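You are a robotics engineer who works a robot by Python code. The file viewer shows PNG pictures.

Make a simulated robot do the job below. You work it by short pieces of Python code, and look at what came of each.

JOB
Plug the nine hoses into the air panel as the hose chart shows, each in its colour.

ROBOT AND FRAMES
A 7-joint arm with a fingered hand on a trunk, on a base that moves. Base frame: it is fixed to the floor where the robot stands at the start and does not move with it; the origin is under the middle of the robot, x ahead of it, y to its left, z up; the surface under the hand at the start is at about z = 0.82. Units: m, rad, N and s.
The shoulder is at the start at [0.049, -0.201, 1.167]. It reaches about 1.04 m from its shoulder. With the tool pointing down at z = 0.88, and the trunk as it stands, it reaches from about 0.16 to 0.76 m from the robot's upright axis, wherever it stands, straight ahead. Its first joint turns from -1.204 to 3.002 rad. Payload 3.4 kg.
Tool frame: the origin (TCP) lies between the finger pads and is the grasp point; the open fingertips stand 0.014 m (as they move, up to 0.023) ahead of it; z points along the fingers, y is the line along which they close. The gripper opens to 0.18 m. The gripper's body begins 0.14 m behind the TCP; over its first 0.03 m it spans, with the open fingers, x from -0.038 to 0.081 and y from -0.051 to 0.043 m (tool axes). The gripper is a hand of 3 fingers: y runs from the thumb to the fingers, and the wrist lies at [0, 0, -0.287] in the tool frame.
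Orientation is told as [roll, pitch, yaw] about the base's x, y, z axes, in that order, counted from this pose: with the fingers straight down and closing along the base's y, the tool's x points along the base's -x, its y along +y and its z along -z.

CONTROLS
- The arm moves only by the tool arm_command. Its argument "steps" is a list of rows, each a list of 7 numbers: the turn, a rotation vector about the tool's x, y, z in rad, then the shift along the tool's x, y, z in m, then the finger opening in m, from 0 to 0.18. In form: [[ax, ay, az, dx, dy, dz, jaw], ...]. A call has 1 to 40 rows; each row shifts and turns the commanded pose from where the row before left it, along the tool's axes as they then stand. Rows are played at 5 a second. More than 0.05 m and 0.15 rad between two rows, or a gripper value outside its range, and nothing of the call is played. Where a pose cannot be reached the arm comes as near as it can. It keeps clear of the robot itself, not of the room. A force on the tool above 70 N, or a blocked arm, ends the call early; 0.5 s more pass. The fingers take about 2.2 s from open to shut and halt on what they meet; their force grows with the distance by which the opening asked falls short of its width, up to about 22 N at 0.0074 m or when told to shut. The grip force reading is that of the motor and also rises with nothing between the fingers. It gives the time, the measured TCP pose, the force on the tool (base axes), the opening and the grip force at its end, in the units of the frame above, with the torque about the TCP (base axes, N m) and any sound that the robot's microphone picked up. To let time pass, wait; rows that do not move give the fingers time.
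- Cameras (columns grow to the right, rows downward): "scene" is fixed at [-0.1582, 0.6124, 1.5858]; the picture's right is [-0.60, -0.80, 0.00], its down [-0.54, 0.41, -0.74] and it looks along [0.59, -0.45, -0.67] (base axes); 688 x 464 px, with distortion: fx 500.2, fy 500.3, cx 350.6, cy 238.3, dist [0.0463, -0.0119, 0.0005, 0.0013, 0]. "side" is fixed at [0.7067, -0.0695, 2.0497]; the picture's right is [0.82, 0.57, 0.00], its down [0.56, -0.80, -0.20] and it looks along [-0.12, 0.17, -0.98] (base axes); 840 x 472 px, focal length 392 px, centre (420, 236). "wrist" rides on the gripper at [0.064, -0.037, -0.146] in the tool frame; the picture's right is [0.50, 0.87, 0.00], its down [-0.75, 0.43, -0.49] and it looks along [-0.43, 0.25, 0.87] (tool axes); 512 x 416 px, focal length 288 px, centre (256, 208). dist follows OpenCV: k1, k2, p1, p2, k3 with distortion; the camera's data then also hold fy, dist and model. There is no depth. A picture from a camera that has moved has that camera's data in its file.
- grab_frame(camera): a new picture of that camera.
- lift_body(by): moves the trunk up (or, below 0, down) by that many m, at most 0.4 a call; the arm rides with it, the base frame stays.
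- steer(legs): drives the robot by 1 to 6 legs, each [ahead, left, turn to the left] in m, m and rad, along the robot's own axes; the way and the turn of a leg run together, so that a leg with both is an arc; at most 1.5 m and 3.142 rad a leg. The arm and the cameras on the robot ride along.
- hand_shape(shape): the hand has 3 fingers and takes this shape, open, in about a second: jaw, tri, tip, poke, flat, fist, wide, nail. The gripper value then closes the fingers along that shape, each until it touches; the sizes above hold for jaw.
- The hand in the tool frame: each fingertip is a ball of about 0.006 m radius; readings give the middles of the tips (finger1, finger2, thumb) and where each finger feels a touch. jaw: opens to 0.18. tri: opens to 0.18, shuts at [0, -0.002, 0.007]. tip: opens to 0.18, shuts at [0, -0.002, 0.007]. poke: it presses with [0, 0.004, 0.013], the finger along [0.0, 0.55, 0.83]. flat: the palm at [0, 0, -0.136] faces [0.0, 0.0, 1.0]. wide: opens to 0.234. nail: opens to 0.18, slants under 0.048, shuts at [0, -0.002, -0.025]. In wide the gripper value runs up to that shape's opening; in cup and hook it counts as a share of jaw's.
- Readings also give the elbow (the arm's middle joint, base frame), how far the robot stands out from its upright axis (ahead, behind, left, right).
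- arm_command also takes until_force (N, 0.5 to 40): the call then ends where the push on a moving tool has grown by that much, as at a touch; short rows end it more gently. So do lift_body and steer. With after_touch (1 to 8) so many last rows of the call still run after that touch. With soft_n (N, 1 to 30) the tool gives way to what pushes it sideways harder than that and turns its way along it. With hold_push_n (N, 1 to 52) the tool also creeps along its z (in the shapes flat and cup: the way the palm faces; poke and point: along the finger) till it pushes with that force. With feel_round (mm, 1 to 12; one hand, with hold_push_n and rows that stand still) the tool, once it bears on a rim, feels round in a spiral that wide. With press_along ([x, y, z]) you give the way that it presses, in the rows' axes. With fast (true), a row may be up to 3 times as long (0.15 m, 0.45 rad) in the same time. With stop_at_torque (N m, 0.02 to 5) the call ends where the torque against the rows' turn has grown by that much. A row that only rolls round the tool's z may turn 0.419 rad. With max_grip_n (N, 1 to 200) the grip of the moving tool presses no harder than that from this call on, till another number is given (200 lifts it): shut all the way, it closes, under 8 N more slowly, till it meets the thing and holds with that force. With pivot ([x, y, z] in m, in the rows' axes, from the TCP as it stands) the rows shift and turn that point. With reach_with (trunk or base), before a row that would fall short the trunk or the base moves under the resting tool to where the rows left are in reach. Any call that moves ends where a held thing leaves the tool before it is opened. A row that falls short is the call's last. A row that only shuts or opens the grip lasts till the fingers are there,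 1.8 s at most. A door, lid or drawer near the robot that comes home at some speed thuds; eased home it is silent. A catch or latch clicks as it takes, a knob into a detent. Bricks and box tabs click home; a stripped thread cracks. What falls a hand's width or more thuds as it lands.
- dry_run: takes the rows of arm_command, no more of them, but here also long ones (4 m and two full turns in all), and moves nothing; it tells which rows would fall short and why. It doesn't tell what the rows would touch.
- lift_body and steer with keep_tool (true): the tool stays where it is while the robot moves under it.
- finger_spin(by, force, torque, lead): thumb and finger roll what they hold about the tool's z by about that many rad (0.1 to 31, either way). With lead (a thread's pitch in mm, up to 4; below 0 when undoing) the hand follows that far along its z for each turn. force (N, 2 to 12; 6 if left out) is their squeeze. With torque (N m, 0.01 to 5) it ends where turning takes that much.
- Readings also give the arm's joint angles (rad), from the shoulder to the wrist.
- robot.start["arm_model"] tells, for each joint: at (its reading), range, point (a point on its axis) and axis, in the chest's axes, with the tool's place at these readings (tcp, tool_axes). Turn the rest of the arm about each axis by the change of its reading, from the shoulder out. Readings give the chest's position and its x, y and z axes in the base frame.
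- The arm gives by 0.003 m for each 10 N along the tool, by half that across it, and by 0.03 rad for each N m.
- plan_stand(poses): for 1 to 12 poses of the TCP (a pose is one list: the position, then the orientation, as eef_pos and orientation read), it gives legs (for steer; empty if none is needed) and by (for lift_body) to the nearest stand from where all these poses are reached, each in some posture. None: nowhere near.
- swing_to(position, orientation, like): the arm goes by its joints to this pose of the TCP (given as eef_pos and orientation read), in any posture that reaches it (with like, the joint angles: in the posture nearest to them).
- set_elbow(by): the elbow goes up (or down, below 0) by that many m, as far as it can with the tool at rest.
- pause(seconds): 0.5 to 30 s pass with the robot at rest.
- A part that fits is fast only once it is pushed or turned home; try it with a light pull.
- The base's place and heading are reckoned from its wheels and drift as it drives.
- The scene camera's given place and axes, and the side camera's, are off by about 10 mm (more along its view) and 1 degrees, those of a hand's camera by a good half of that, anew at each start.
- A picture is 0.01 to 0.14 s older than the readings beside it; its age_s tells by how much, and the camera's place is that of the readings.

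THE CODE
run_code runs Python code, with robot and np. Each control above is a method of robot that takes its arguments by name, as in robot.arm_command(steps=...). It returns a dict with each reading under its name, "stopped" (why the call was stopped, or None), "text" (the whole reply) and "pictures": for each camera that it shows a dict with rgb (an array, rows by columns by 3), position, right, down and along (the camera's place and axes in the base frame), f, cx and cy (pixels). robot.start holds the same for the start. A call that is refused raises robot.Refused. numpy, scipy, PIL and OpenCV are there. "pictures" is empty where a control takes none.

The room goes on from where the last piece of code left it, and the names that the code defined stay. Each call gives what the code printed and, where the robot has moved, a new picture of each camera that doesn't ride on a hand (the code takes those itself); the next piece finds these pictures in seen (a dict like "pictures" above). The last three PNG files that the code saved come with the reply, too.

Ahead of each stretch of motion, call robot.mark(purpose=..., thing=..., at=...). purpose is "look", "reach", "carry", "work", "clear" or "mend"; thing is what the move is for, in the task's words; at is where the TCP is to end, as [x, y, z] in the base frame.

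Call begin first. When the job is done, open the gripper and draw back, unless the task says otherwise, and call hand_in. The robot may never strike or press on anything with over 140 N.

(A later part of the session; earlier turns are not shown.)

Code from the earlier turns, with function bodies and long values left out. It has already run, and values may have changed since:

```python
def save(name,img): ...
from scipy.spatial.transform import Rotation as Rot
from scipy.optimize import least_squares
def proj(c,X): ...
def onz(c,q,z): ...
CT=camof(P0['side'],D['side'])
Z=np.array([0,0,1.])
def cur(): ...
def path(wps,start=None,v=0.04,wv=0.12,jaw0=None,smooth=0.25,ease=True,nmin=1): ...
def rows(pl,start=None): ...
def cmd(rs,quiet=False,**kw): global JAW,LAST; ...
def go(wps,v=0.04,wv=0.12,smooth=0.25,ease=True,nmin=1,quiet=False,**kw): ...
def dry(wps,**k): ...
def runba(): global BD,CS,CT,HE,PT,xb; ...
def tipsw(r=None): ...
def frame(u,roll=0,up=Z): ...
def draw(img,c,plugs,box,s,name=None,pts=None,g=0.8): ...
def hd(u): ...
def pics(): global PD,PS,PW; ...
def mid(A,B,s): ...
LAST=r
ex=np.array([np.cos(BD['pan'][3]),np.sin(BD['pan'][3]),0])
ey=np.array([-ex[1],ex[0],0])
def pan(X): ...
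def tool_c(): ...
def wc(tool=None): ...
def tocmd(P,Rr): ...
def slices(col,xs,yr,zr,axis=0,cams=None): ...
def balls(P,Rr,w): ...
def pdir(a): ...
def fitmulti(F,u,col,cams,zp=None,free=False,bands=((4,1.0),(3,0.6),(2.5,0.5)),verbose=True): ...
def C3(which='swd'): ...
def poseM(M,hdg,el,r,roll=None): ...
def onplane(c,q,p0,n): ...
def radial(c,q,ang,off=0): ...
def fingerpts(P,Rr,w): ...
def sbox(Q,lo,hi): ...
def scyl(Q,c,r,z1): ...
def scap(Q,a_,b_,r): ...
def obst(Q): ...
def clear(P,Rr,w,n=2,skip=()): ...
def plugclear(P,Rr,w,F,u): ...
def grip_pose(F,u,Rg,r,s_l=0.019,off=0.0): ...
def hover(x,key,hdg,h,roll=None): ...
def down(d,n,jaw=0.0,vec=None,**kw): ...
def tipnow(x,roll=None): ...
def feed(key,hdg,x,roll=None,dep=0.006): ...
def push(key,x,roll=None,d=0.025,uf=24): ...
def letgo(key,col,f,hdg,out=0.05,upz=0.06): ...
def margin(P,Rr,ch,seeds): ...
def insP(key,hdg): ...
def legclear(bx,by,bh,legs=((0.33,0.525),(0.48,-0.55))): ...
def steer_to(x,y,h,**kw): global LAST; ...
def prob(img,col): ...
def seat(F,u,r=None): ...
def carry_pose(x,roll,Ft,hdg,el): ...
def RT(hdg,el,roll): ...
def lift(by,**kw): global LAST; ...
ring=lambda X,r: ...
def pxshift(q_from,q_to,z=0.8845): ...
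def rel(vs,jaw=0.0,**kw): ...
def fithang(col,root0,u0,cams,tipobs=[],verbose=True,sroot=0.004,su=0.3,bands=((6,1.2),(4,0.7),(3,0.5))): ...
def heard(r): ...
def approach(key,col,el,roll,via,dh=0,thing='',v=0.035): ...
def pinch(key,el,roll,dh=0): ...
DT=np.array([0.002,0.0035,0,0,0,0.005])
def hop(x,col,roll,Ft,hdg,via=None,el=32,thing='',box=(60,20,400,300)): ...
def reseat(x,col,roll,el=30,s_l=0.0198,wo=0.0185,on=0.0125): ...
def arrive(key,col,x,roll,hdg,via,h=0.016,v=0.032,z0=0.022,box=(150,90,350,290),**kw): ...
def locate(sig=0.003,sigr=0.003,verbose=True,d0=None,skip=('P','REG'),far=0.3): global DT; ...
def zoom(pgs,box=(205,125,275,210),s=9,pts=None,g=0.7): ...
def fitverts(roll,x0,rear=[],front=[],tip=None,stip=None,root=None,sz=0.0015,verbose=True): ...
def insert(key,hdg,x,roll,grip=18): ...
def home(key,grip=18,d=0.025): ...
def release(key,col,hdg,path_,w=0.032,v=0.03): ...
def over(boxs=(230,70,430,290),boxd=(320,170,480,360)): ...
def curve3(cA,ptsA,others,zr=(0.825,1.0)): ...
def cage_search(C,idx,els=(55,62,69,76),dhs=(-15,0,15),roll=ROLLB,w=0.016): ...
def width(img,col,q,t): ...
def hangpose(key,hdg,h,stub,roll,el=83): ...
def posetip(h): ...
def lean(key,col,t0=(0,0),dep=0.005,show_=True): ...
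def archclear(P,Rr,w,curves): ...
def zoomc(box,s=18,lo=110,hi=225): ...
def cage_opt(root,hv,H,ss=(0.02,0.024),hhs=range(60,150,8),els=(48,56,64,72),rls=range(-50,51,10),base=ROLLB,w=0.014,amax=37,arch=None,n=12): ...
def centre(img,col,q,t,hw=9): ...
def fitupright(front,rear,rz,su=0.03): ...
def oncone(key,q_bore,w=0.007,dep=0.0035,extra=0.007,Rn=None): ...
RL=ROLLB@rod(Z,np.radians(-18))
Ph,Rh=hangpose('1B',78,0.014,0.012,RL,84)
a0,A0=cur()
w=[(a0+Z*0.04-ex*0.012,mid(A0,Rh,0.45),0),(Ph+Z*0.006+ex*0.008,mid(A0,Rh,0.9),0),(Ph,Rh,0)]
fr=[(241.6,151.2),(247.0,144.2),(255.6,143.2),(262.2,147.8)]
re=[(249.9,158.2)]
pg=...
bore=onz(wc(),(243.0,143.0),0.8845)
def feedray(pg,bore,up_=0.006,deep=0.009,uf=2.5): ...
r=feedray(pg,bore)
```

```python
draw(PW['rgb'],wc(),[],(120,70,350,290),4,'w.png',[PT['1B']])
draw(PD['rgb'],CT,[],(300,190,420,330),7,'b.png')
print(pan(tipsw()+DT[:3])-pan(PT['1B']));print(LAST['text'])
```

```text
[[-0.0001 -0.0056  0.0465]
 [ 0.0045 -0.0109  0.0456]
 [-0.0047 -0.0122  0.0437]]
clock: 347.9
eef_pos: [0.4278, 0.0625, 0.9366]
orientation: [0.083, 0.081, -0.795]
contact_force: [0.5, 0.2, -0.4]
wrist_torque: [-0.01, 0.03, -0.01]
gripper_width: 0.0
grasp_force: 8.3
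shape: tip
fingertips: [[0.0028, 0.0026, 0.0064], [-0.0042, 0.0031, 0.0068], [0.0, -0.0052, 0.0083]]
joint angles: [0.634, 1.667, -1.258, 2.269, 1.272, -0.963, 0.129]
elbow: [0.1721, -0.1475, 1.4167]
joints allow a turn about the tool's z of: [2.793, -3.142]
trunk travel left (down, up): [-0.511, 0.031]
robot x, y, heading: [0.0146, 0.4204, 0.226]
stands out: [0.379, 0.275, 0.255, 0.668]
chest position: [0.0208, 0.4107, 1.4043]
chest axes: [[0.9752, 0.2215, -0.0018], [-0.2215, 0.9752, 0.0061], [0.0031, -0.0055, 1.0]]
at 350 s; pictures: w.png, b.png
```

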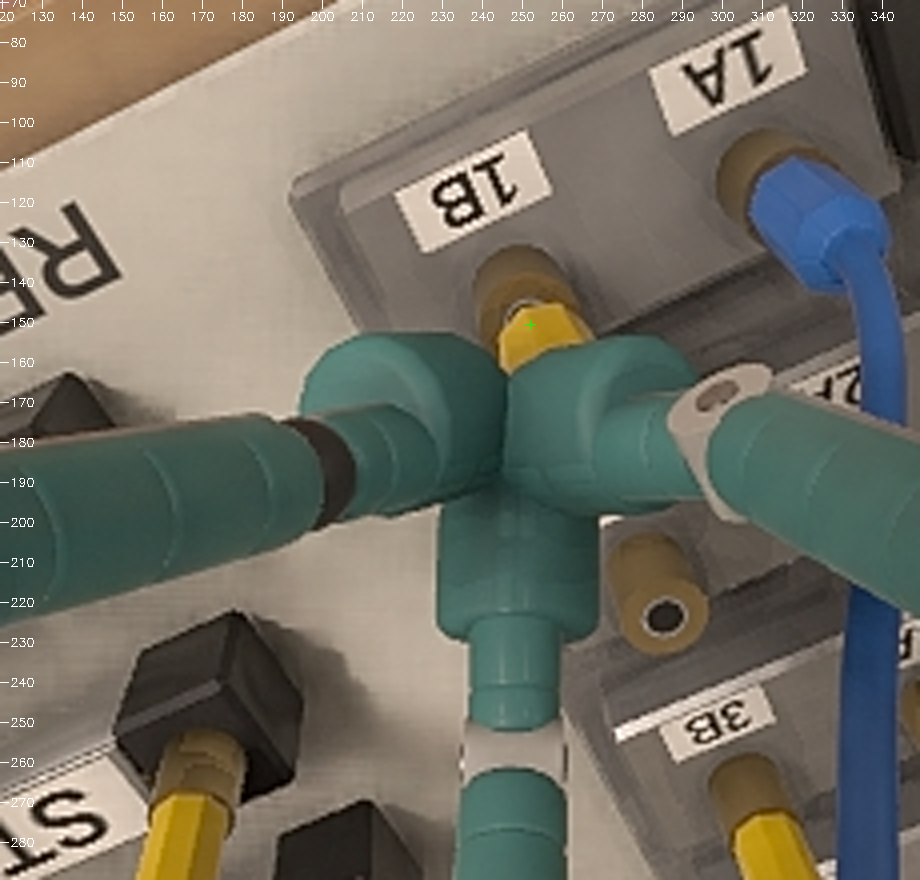

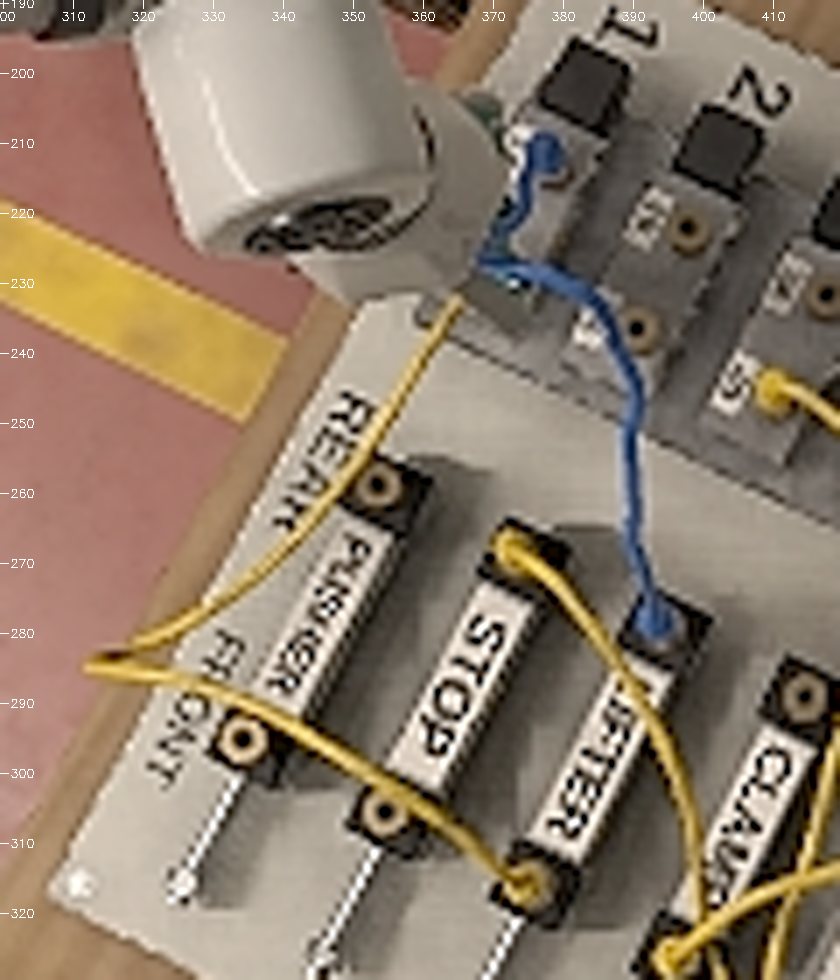

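```python
def fitin(key,q_bore,front,rear=[],edges=[],dep=0.005):
    c=wc();bore=onz(c,q_bore,0.8845);an=np.radians(22.5+45*np.arange(8));upv=np.array([1.,0,0]);best_=None
    def mk(y):
        u=-(Z+ex*y[0]+ey*y[1]);u/=np.linalg.norm(u);return bore+ex*y[4]+ey*y[5]-u*(0.015-y[2]),u
    def f(y):
        F,u=mk(y);_,e1,e2=frame(u,y[3],upv);rg=0.0078*(np.outer(np.cos(an),e1)+np.outer(np.sin(an),e2));o=[]
        Qf,Qr=proj(c,F+rg),proj(c,F-u*0.025+rg)
        for Q,L in ((Qf,front),(Qr,rear)):
            o+=[(Q[np.linalg.norm(Q-q,axis=1).argmin()]-q)/0.35 for q in L]
        for q0_,q1_ in edges:
            i=np.linalg.norm(Qf-q0_,axis=1).argmin();t=(Qr[i]-Qf[i])/np.linalg.norm(Qr[i]-Qf[i]);d=np.array(q1_)-Qf[i];o.append([(t[0]*d[1]-t[1]*d[0])/0.5])
        return np.concatenate(o+[[(y[2]-dep)/0.002,y[0]/0.2,y[1]/0.2,y[4]/0.0004,y[5]/0.0004]])
    for sp in (-0.26,0,0.26):
        s=least_squares(f,np.r_[0,0,dep,sp,0,0],x_scale=[.03,.03,.001,.1,.001,.001],loss='soft_l1')
        if best_ is None or s.cost<best_.cost: best_=s
    F,u=mk(best_.x);rt=F-u*0.029;print('dep %.1f'%(best_.x[2]*1000),'tilt deg',np.degrees(best_.x[:2]).round(1),'root off',(1000*(pan(rt)-pan(bore))).round(1),'cost',round(best_.cost,2))
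    return (F,u,best_.x[3],upv),bore
for dep in (0.003,0.006,0.009):
    pg,bore=fitin('1B',(251.7,150.2),[(244.4,153.8),(250.3,146.6),(259.9,145.4),(244.8,161.5)][:3],edges=[((259.9,145.4),(264.6,155.3)),((250.3,146.6),(254,156)),((244.4,153.8),(246.5,161.5))],dep=dep)
zoom([pg],box=(226,125,280,185),s=13)
```

```text
dep 0.8 tilt deg [1.9 1.1] root off [ 1.5  1.5 43.2] cost 3.18
dep 2.1 tilt deg [3.5 1.2] root off [ 2.6  1.5 41.8] cost 4.42
dep 2.6 tilt deg [4.3 1.3] root off [ 3.1  1.5 41.3] cost 5.81
at 350 s; pictures: a.png
```

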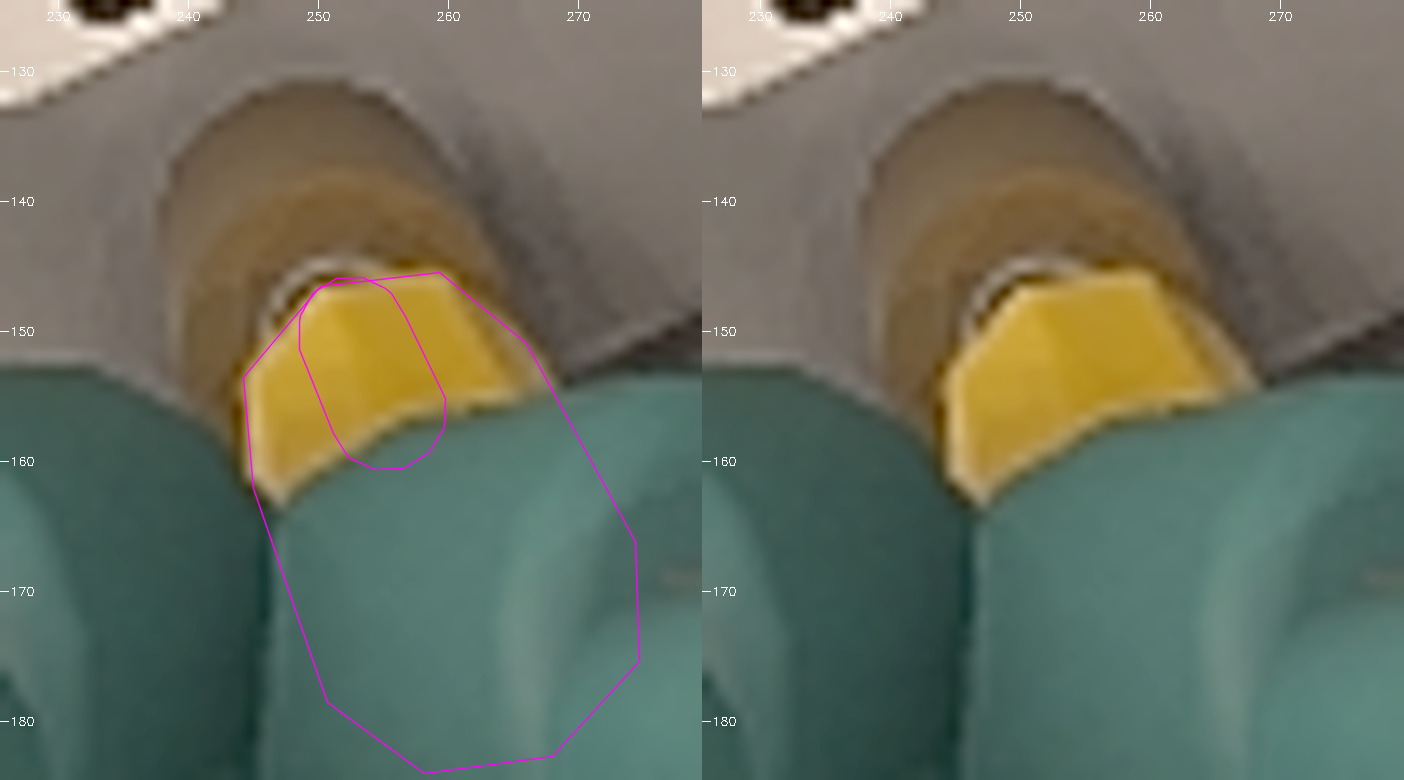

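```python
a,A=tool_c();tp_=tipsw()+DT[:3];G=(tp_[1]+tp_[2])/2;print('G',(1000*(pan(G)-pan(bore))).round(1))
Gt=A.T@(G-a)
Rn=Rot.from_rotvec(pdir(-6)*np.radians(21)).as_matrix()@A;print('tool z',hd(Rn[:,2])-hd(ex),np.degrees(np.arcsin(-Rn[2,2])))
wo=0.0065;b0=balls(np.zeros(3),np.eye(3),wo)
Pn=bore+ex*0.0016+ey*0.0003+Z*0.0512-Rn@b0[0]
print('tips at the end',(1000*(pan(balls(Pn,Rn,wo))-pan(bore))).round(1).tolist())
pl=[]
for s in (0.33,0.67,1.0):
    Rs=mid(A,Rn,s);pl.append((*tocmd(G-ey*0.0012*s-Rs@Gt,Rs),0.0))
print('tips after the tilt',(1000*(pan(pl[-1][0]+DT[:3]+np.array(LAST['fingertips'])@Rn.T)-pan(bore))).round(1).tolist())
P1,R1=tocmd(Pn,Rn)
pl+=[(P1,R1,wo)]+[(P1-Z*d,R1,wo) for d in (0.003,0.006,0.009)]
print(robot.dry_run(steps=rows(pl))['text'][:60],clear(P1-Z*0.02,R1,wo,2))
```

```text
G [  0.2 -11.4  44.6]
tool z 83.1 62.361682134951394
tips at the end [[1.6, 0.3, 51.2], [11.2, -11.3, 45.8], [-4.7, -12.6, 44.1]]
tips after the tilt [[0.2, -7.7, 48.5], [4.8, -12.4, 45.9], [-4.3, -12.9, 43.4]]
every row is in reach
fingertips at the last pose, as now be [(19.5, '1B', 'th', 0), (33.3, 'valve0', 'th', 0)]
at 350 s; pictures: scene, side
```

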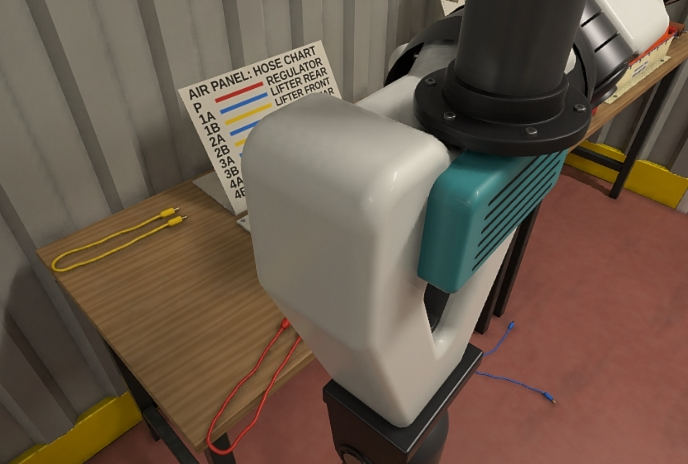

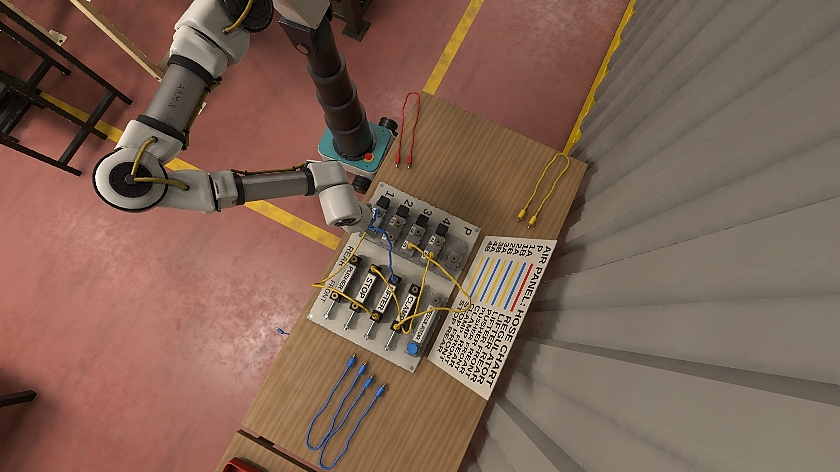

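```python
robot.mark(purpose='mend',thing='press the plug standing in socket 1B with a fingertip',at=[float(v) for v in P1-Z*0.012])
pl=[]
for s in (0.12,0.33,0.58,0.83,1.0):
    Rs=mid(A,Rn,s);pl.append((*tocmd(G-ey*0.0010*s-Rs@Gt,Rs),0.0))
r=cmd(rows(pl),quiet=True);print(r['contact_force'],r['fingertips'])
pics();locate();print('tips',(1000*(pan(tipsw()+DT[:3])-pan(PT['1B']))).round(1).tolist())
q=proj(wc(),PT['1B']).astype(int);zoomc((q[0]-20,q[1]-22,q[0]+45,q[1]+40),s=12,lo=90,hi=235);print(proj(wc(),PT['1B']))
```

```text
[0.3, 0.3, -0.8] [[0.0028, 0.0026, 0.0064], [-0.0042, 0.0031, 0.0068], [0.0, -0.0052, 0.0083]]
no sockets
tips [[0.6, -6.4, 50.0], [5.2, -11.1, 47.5], [-3.8, -11.6, 44.9]]
[228.1385 156.1412]
at 352 s; pictures: scene, side, b.png
```

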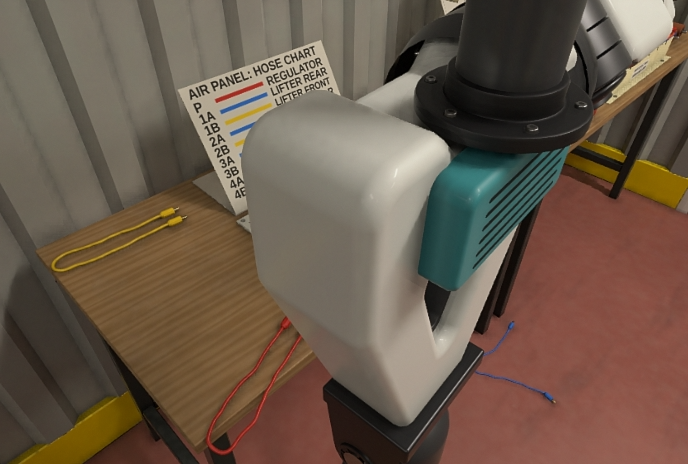

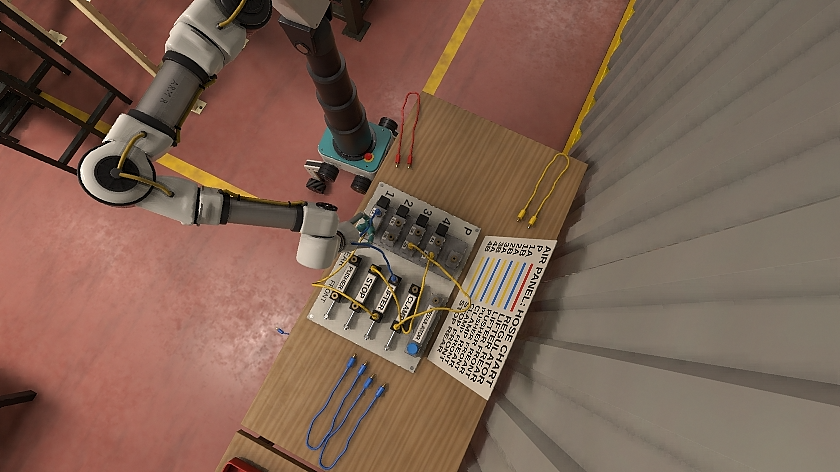

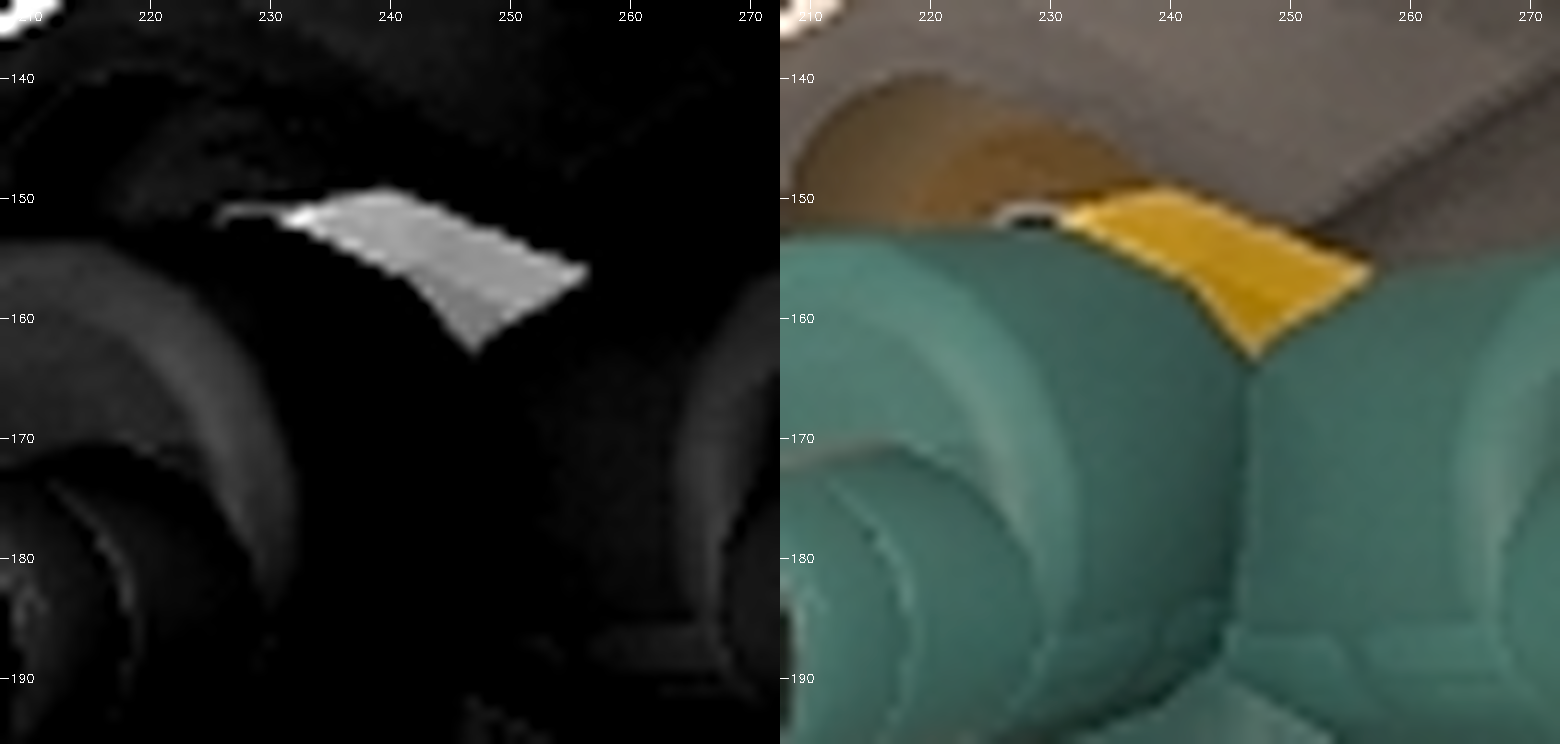

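```python
for dep in (0.002,0.005,0.008):
    pg,bore2=fitin('1B',(229.0,155.8),[(239.5,149.0),(230.5,151.7)],edges=[((239.5,149.0),(256.5,156)),((230.5,151.7),(250,160.3))],dep=dep)
print((bore2-PT['1B'])*1000)
save('a.png',np.hstack([draw(PW['rgb'],wc(),[pg],(205,130,275,190),11,None,[bore2]),draw(PD['rgb'],CT,[pg],(350,210,390,243),20,None)]))
draw(PD['rgb'],CT,[],(350,210,390,243),20,'b.png')
```

```text
dep 0.4 tilt deg [1.2 1. ] root off [ 1.2  0.6 43.6] cost 2.08
dep 1.6 tilt deg [2.8 2.2] root off [ 2.4  1.5 42.3] cost 3.22
dep 10.7 tilt deg [30.1 25. ] root off [14.4 12.  27.5] cost 4.11
[0.0094 0.6789 0.027 ]
at 352 s; pictures: a.png, b.png
```

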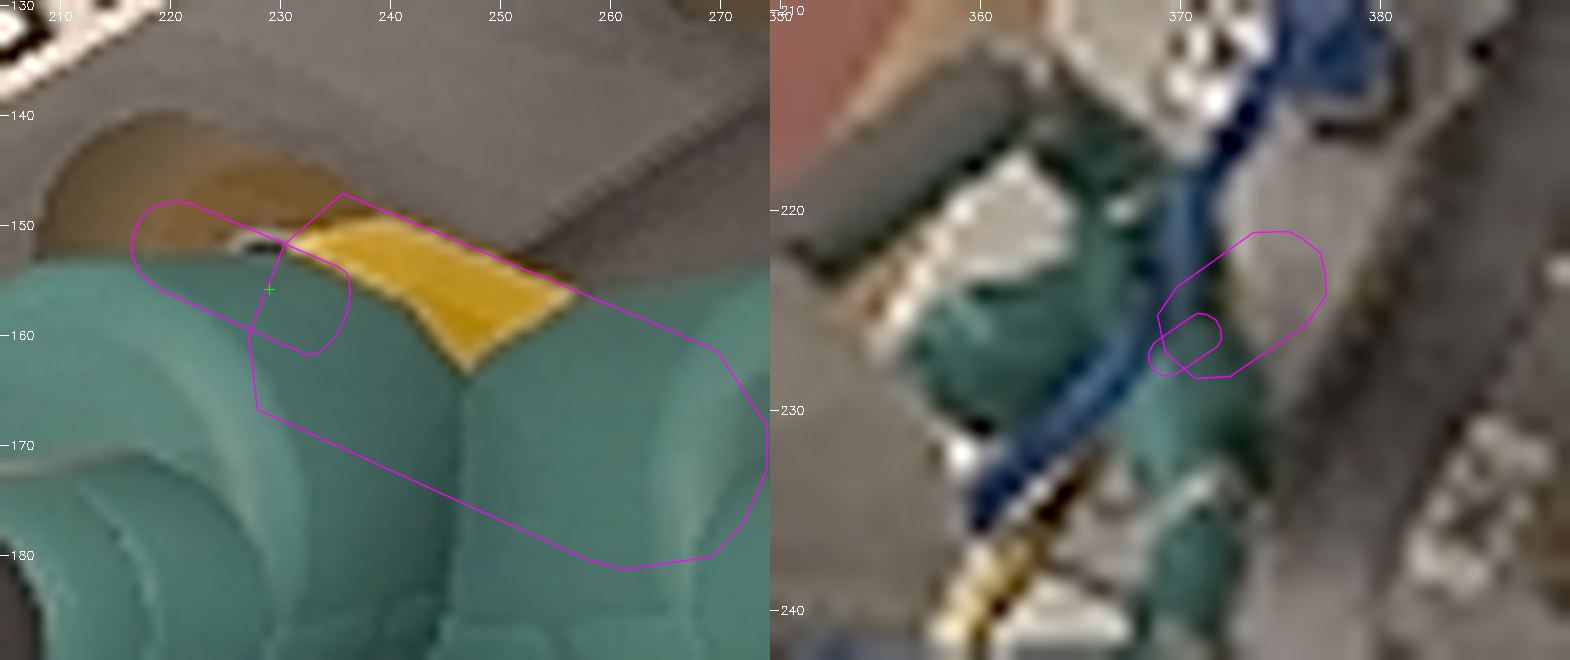

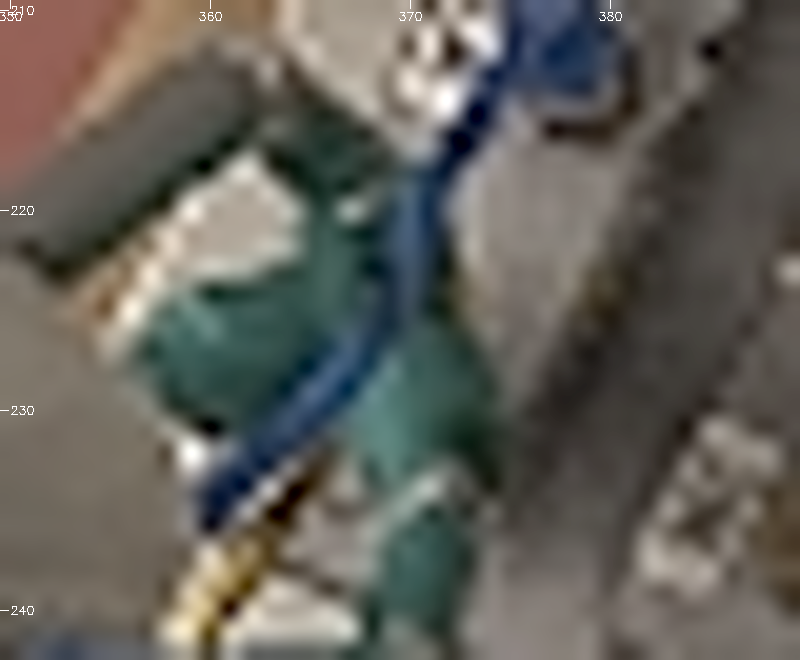

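```python
a,A=tool_c();Rn=Rot.from_rotvec(ey*np.radians(5)).as_matrix()@A
wo=0.0068;b0=balls(np.zeros(3),np.eye(3),wo)
Pn=bore2+ex*0.0012+ey*0.0003+Z*0.0525-Rn@b0[0]
print('tips at the end',(1000*(pan(balls(Pn,Rn,wo))-pan(bore2))).round(1).tolist(),'shift',(1000*(pan(Pn)-pan(a))).round(1))
P1,R1=tocmd(Pn,Rn)
pl=[(P1,R1,wo)]+[(P1-Z*d,R1,wo) for d in (0.001,0.004,0.007,0.010,0.013)]
r=cmd(rows(pl),quiet=True,until_force=7,max_grip_n=22);print(r['contact_force'],bool(r['stopped']),r['fingertips'],[l for l in r['text'].split('\n') if 'touch' in l],heard(r))
pics();print('tips',(1000*(pan(tipsw()+DT[:3])-pan(bore2))).round(1).tolist())
q=proj(wc(),bore2).astype(int);zoomc((q[0]-22,q[1]-25,q[0]+55,q[1]+45),s=10,lo=90,hi=235);print(proj(wc(),bore2))
```

```text
tips at the end [[1.2, 0.3, 52.5], [10.5, -11.5, 46.3], [-5.7, -12.9, 45.9]] shift [2.4 2.1 0.6]
[-0.3, 1.1, 4.0] True [[0.0088, 0.0049, 0.0075], [-0.0082, 0.0049, 0.0068], [-0.0008, -0.0099, 0.0067]] ['touch: [[0.0105, 0.0022, 0.0138], -, -]'] []
tips [[3.3, 2.8, 44.8], [12.9, -9.9, 38.9], [-3.5, -12.1, 38.2]]
[227.8567 160.0721]
at 354 s; pictures: scene, side, b.png
```

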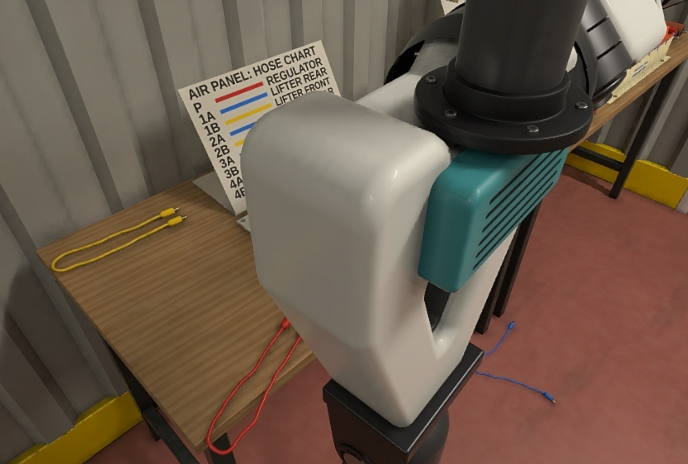

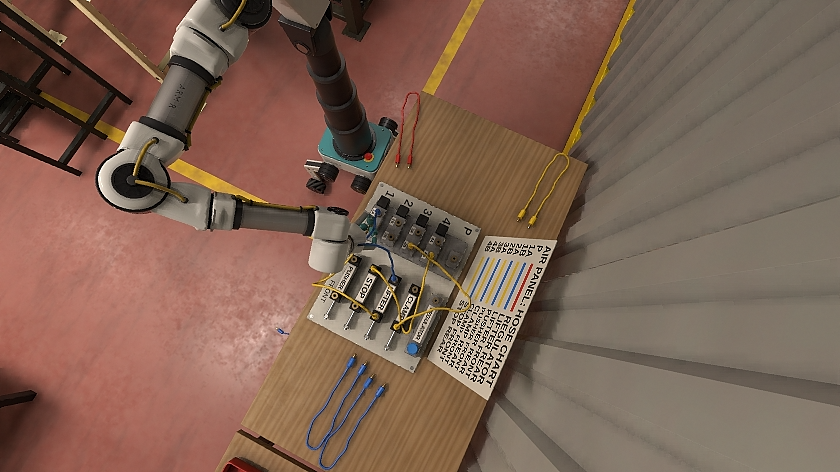

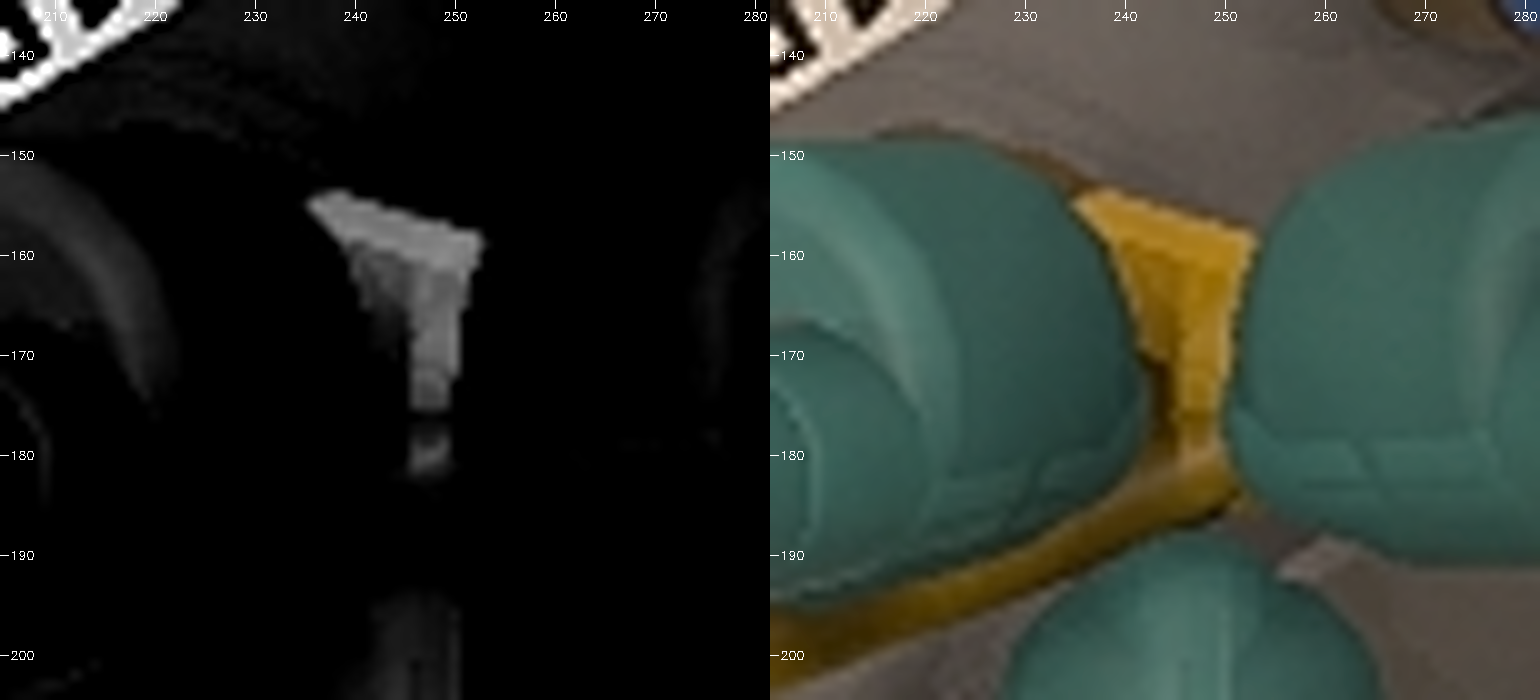

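```python
c=wc();print('vp',proj(c,c['t']-Z*10))
base=[bore2-Z*0.0165+0.0088*np.array([np.cos(t),np.sin(t),0]) for t in np.linspace(0,2*np.pi,24)]
Q=proj(c,np.array(base));print('base top',Q[Q[:,1].argmin()])
for qb in ((227.9,160.1),(230,162.5)):
  for dep in (0.005,0.008):
    pg,b3=fitin('1B',qb,[(238,153.3)],edges=[((238,153.3),(253,158.2))],dep=dep)
a,A=tool_c();print('contact',(1000*(pan(a+A@[0.0105,0.0022,0.0138])-pan(bore2))).round(1),(1000*(pan(a+A@[0.0105,0.0022,0.0138])-pan(b3))).round(1))
draw(PW['rgb'],wc(),[pg],(160,90,340,230),6,'a.png',base+[bore2,PT['1A'],PT['2B']])
```

```text
vp [121.2863 120.8435]
base top [221.129  145.2702]
dep 5.3 tilt deg [-8.6 -9.6] root off [-5.6 -6.5 37.7] cost 0.69
dep 8.6 tilt deg [-4.5 -5.7] root off [-2.7 -3.7 35.2] cost 0.37
dep 5.0 tilt deg [ 1.1 -0.4] root off [ 0.8 -0.3 39. ] cost 0.03
dep 8.0 tilt deg [ 0.3 -1. ] root off [ 0.2 -0.7 35.9] cost 0.01
contact [-0.1  5.5 39.2] [-2.4  5.  39.2]
at 354 s; pictures: a.png
```

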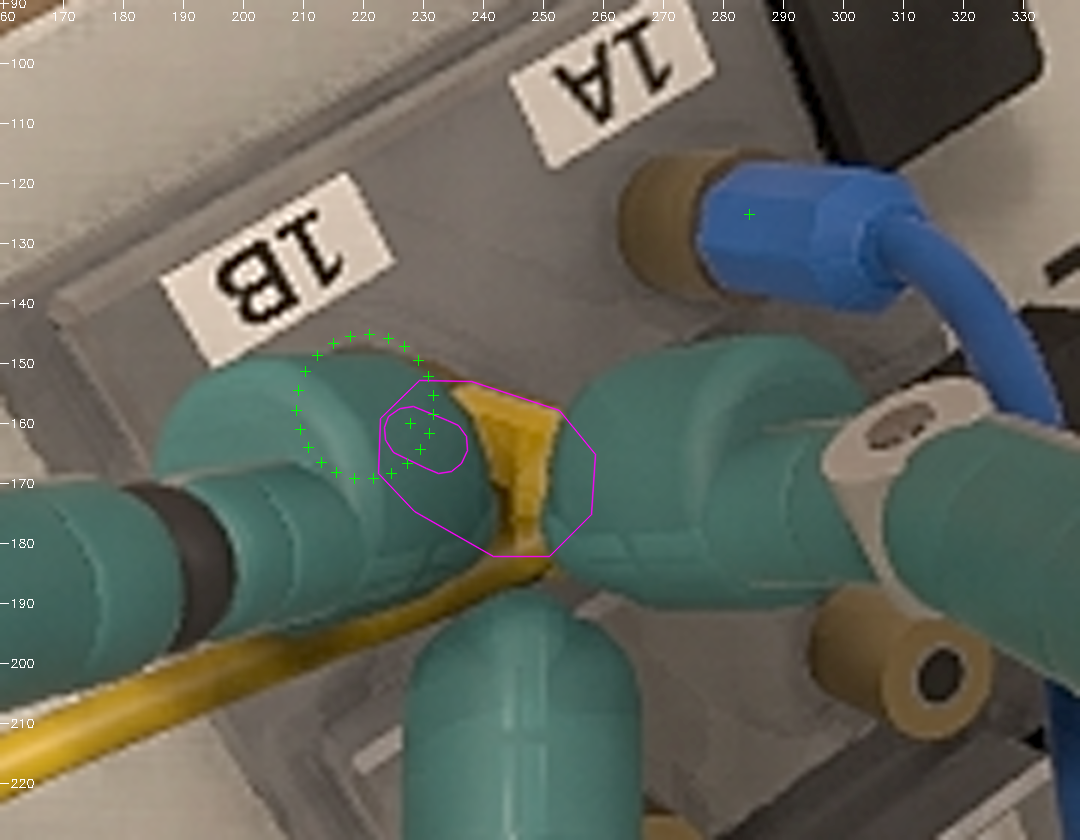

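```python
a0=cur()[0]
r=rel([-ey*0.0018-Z*0.0008-ex*0.0003]*3,jaw=wo,quiet=True);print(r['contact_force'],(1000*(pan(cur()[0])-pan(a0))).round(1),r['fingertips'],[l for l in r['text'].split('\n') if 'touch' in l],heard(r))
pics();locate();a,A=tool_c();print('tips',(1000*(pan(tipsw()+DT[:3])-pan(PT['1B']))).round(1).tolist())
base=[PT['1B']-Z*0.0165+0.0088*np.array([np.cos(t),np.sin(t),0]) for t in np.linspace(0,2*np.pi,24)]
pg=(PT['1B']+Z*0.008,-Z,0.0,np.array([1.,0,0]))
save('a.png',np.hstack([draw(PW['rgb'],wc(),[pg],(205,130,285,210),10,None,base+[PT['1B']+Z*0.037]),draw(PW['rgb'],wc(),[],(205,130,285,210),10,None)]))
```

```text
[-1.7, 0.6, 4.7] [-1.4 -8.5 -2.2] [[0.0078, 0.0038, 0.0069], [-0.0082, 0.0049, 0.0068], [-0.0008, -0.0099, 0.0067]] ['touch: [[0.0093, 0.0007, 0.0134], -, -]'] []
DT [ 2.3  4.6 -0.   0.   0.   6.3] {'2B': 0.0}
tips [[-0.1, -5.0, 42.2], [9.9, -16.2, 36.4], [-6.5, -18.4, 35.7]]
at 355 s; pictures: scene, side, a.png
```

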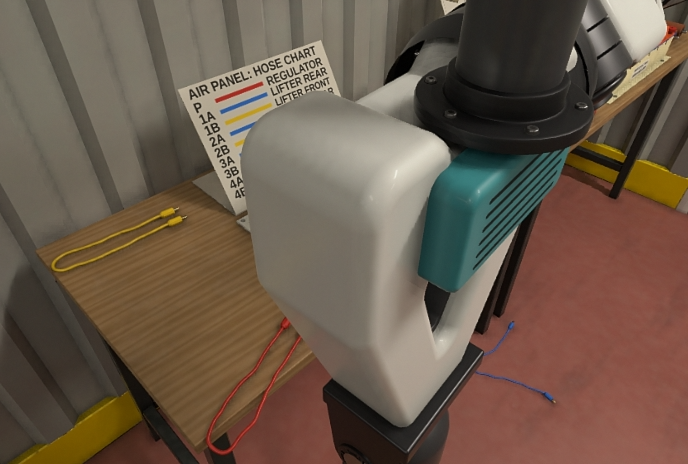

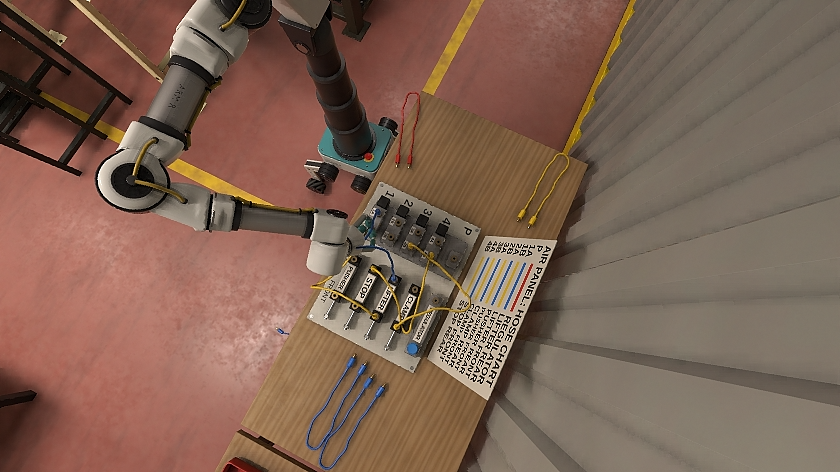

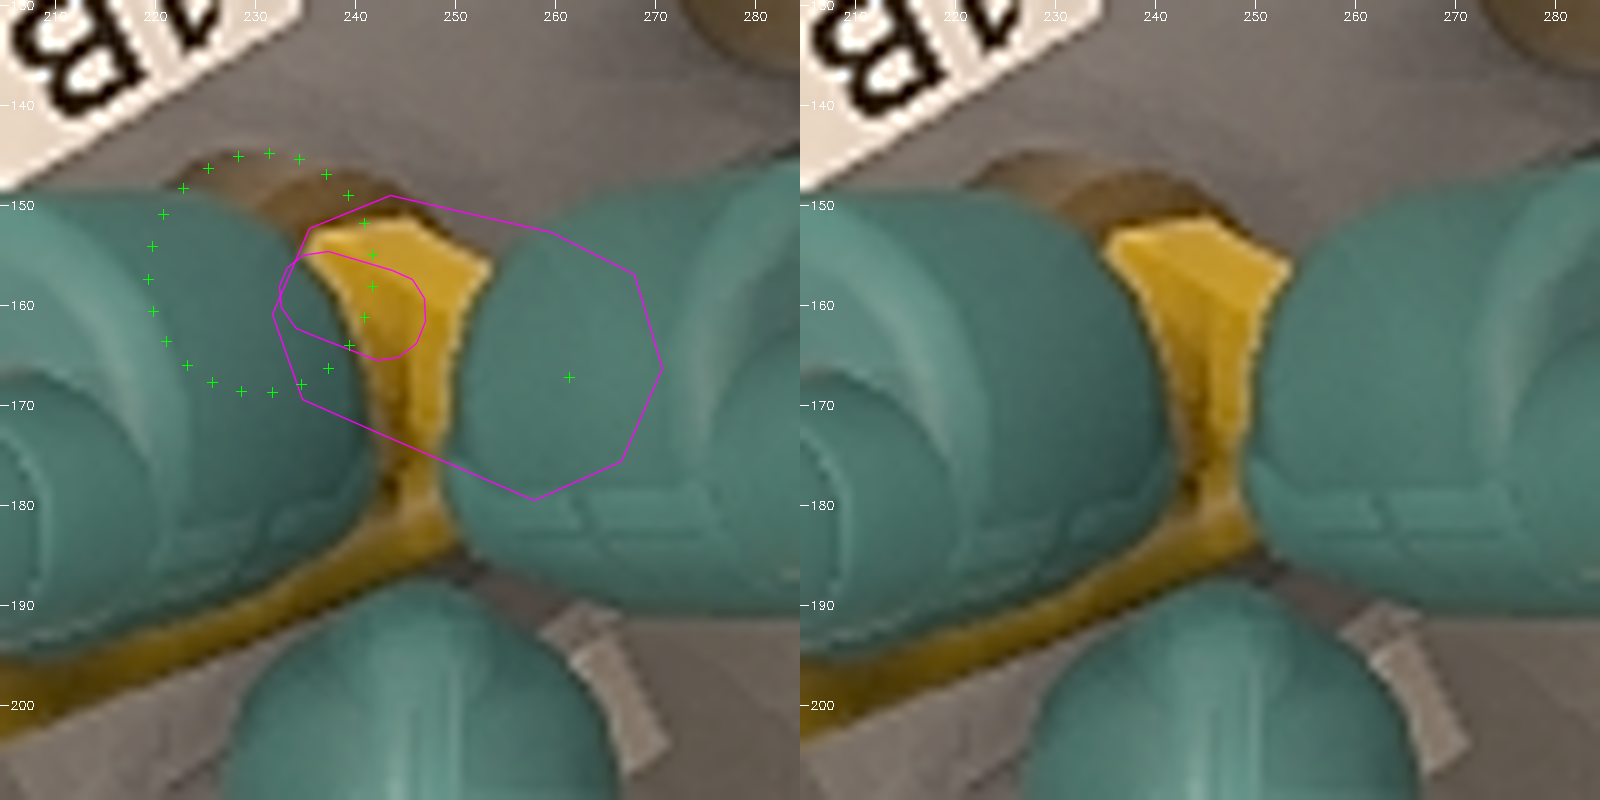

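```python
qb=proj(wc(),PT['1B']);print(qb)
for dep in (0.004,0.007):
    pg,b3=fitin('1B',qb,[(245.3,151.2),(236.2,152.8)],edges=[((245.3,151.2),(253.5,156)),((236.2,152.8),(250,160.6))],dep=dep)
a,A=tool_c();print('contact',(1000*(pan(a+A@[0.0093,0.0007,0.0134])-pan(PT['1B']))).round(1))
print('root by hose line',(1000*(pan(onz(wc(),(258,176),0.8845+0.037))-pan(PT['1B']))).round(1))
draw(PW['rgb'],wc(),[pg],(205,130,285,210),10,'a.png',[pg[0]-pg[1]*0.029])
```

```text
[238.7225 159.6165]
dep 4.3 tilt deg [-0.8 -6.9] root off [-0.4 -5.1 39.4] cost 1.39
dep 6.7 tilt deg [ 2.3 -5.1] root off [ 1.7 -3.7 37.1] cost 1.35
contact [-3.7 -2.6 36.2]
root by hose line [ 3.4 -4.2 37. ]
at 355 s; pictures: a.png
```

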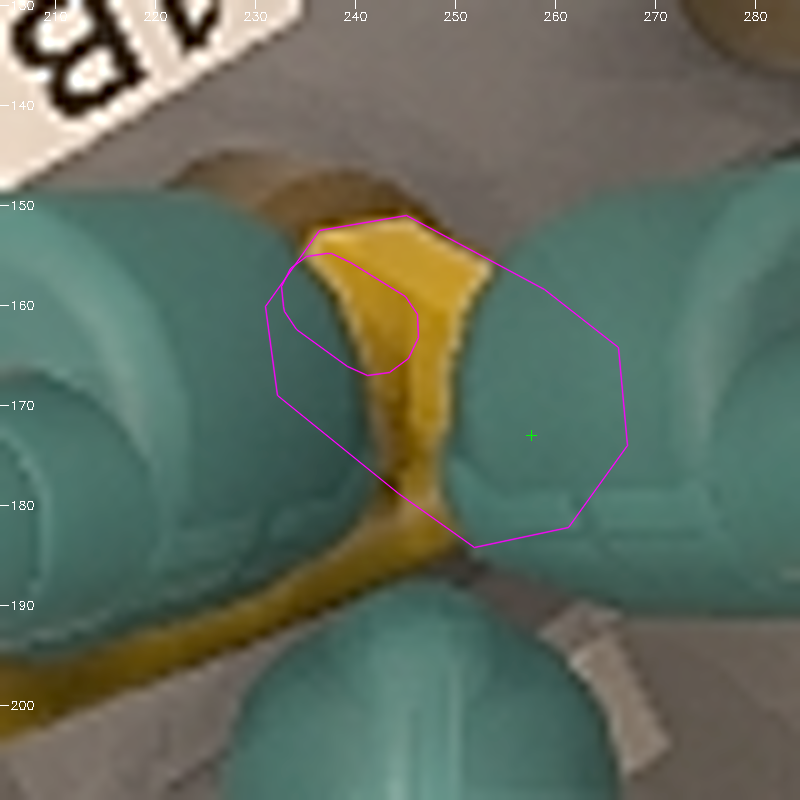

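```python
a0=cur()[0]
r=rel([ey*0.0013-Z*0.001-ex*0.0003]*2+[-Z*0.0038-ex*0.0003]*5,jaw=wo,quiet=True,until_force=23);print(r['contact_force'],bool(r['stopped']),(1000*(pan(cur()[0])-pan(a0))).round(1),r['fingertips'],[l for l in r['text'].split('\n') if 'touch' in l],heard(r))
pics();locate();a,A=tool_c();print('tips',(1000*(pan(tipsw()+DT[:3])-pan(PT['1B']))).round(1).tolist())
pg=(PT['1B']+Z*0.000,-Z,0.0,np.array([1.,0,0]))
save('a.png',np.hstack([draw(PW['rgb'],wc(),[pg],(205,130,285,210),10,None,base+[PT['1B']+Z*0.029]),draw(PW['rgb'],wc(),[],(205,130,285,210),10,None)]))
```

```text
[-1.0, -2.3, 26.3] False [ -1.6   3.5 -11.1] [[0.0131, 0.0059, 0.0046], [-0.0068, 0.0046, 0.0063], [0.0, -0.0076, 0.006]] ['touch: [[0.0134, 0.0051, 0.0112], -, -]'] ['heard: snap']
DT [ 2.6  2.7 -0.1 -0.1 -0.   5.8] {'2A': 0.1, '2B': 0.1, '3A': 0.1}
tips [[-2.9, 0.5, 35.8], [7.3, -13.8, 26.2], [-6.6, -15.2, 26.0]]
at 357 s; pictures: scene, side, a.png
```

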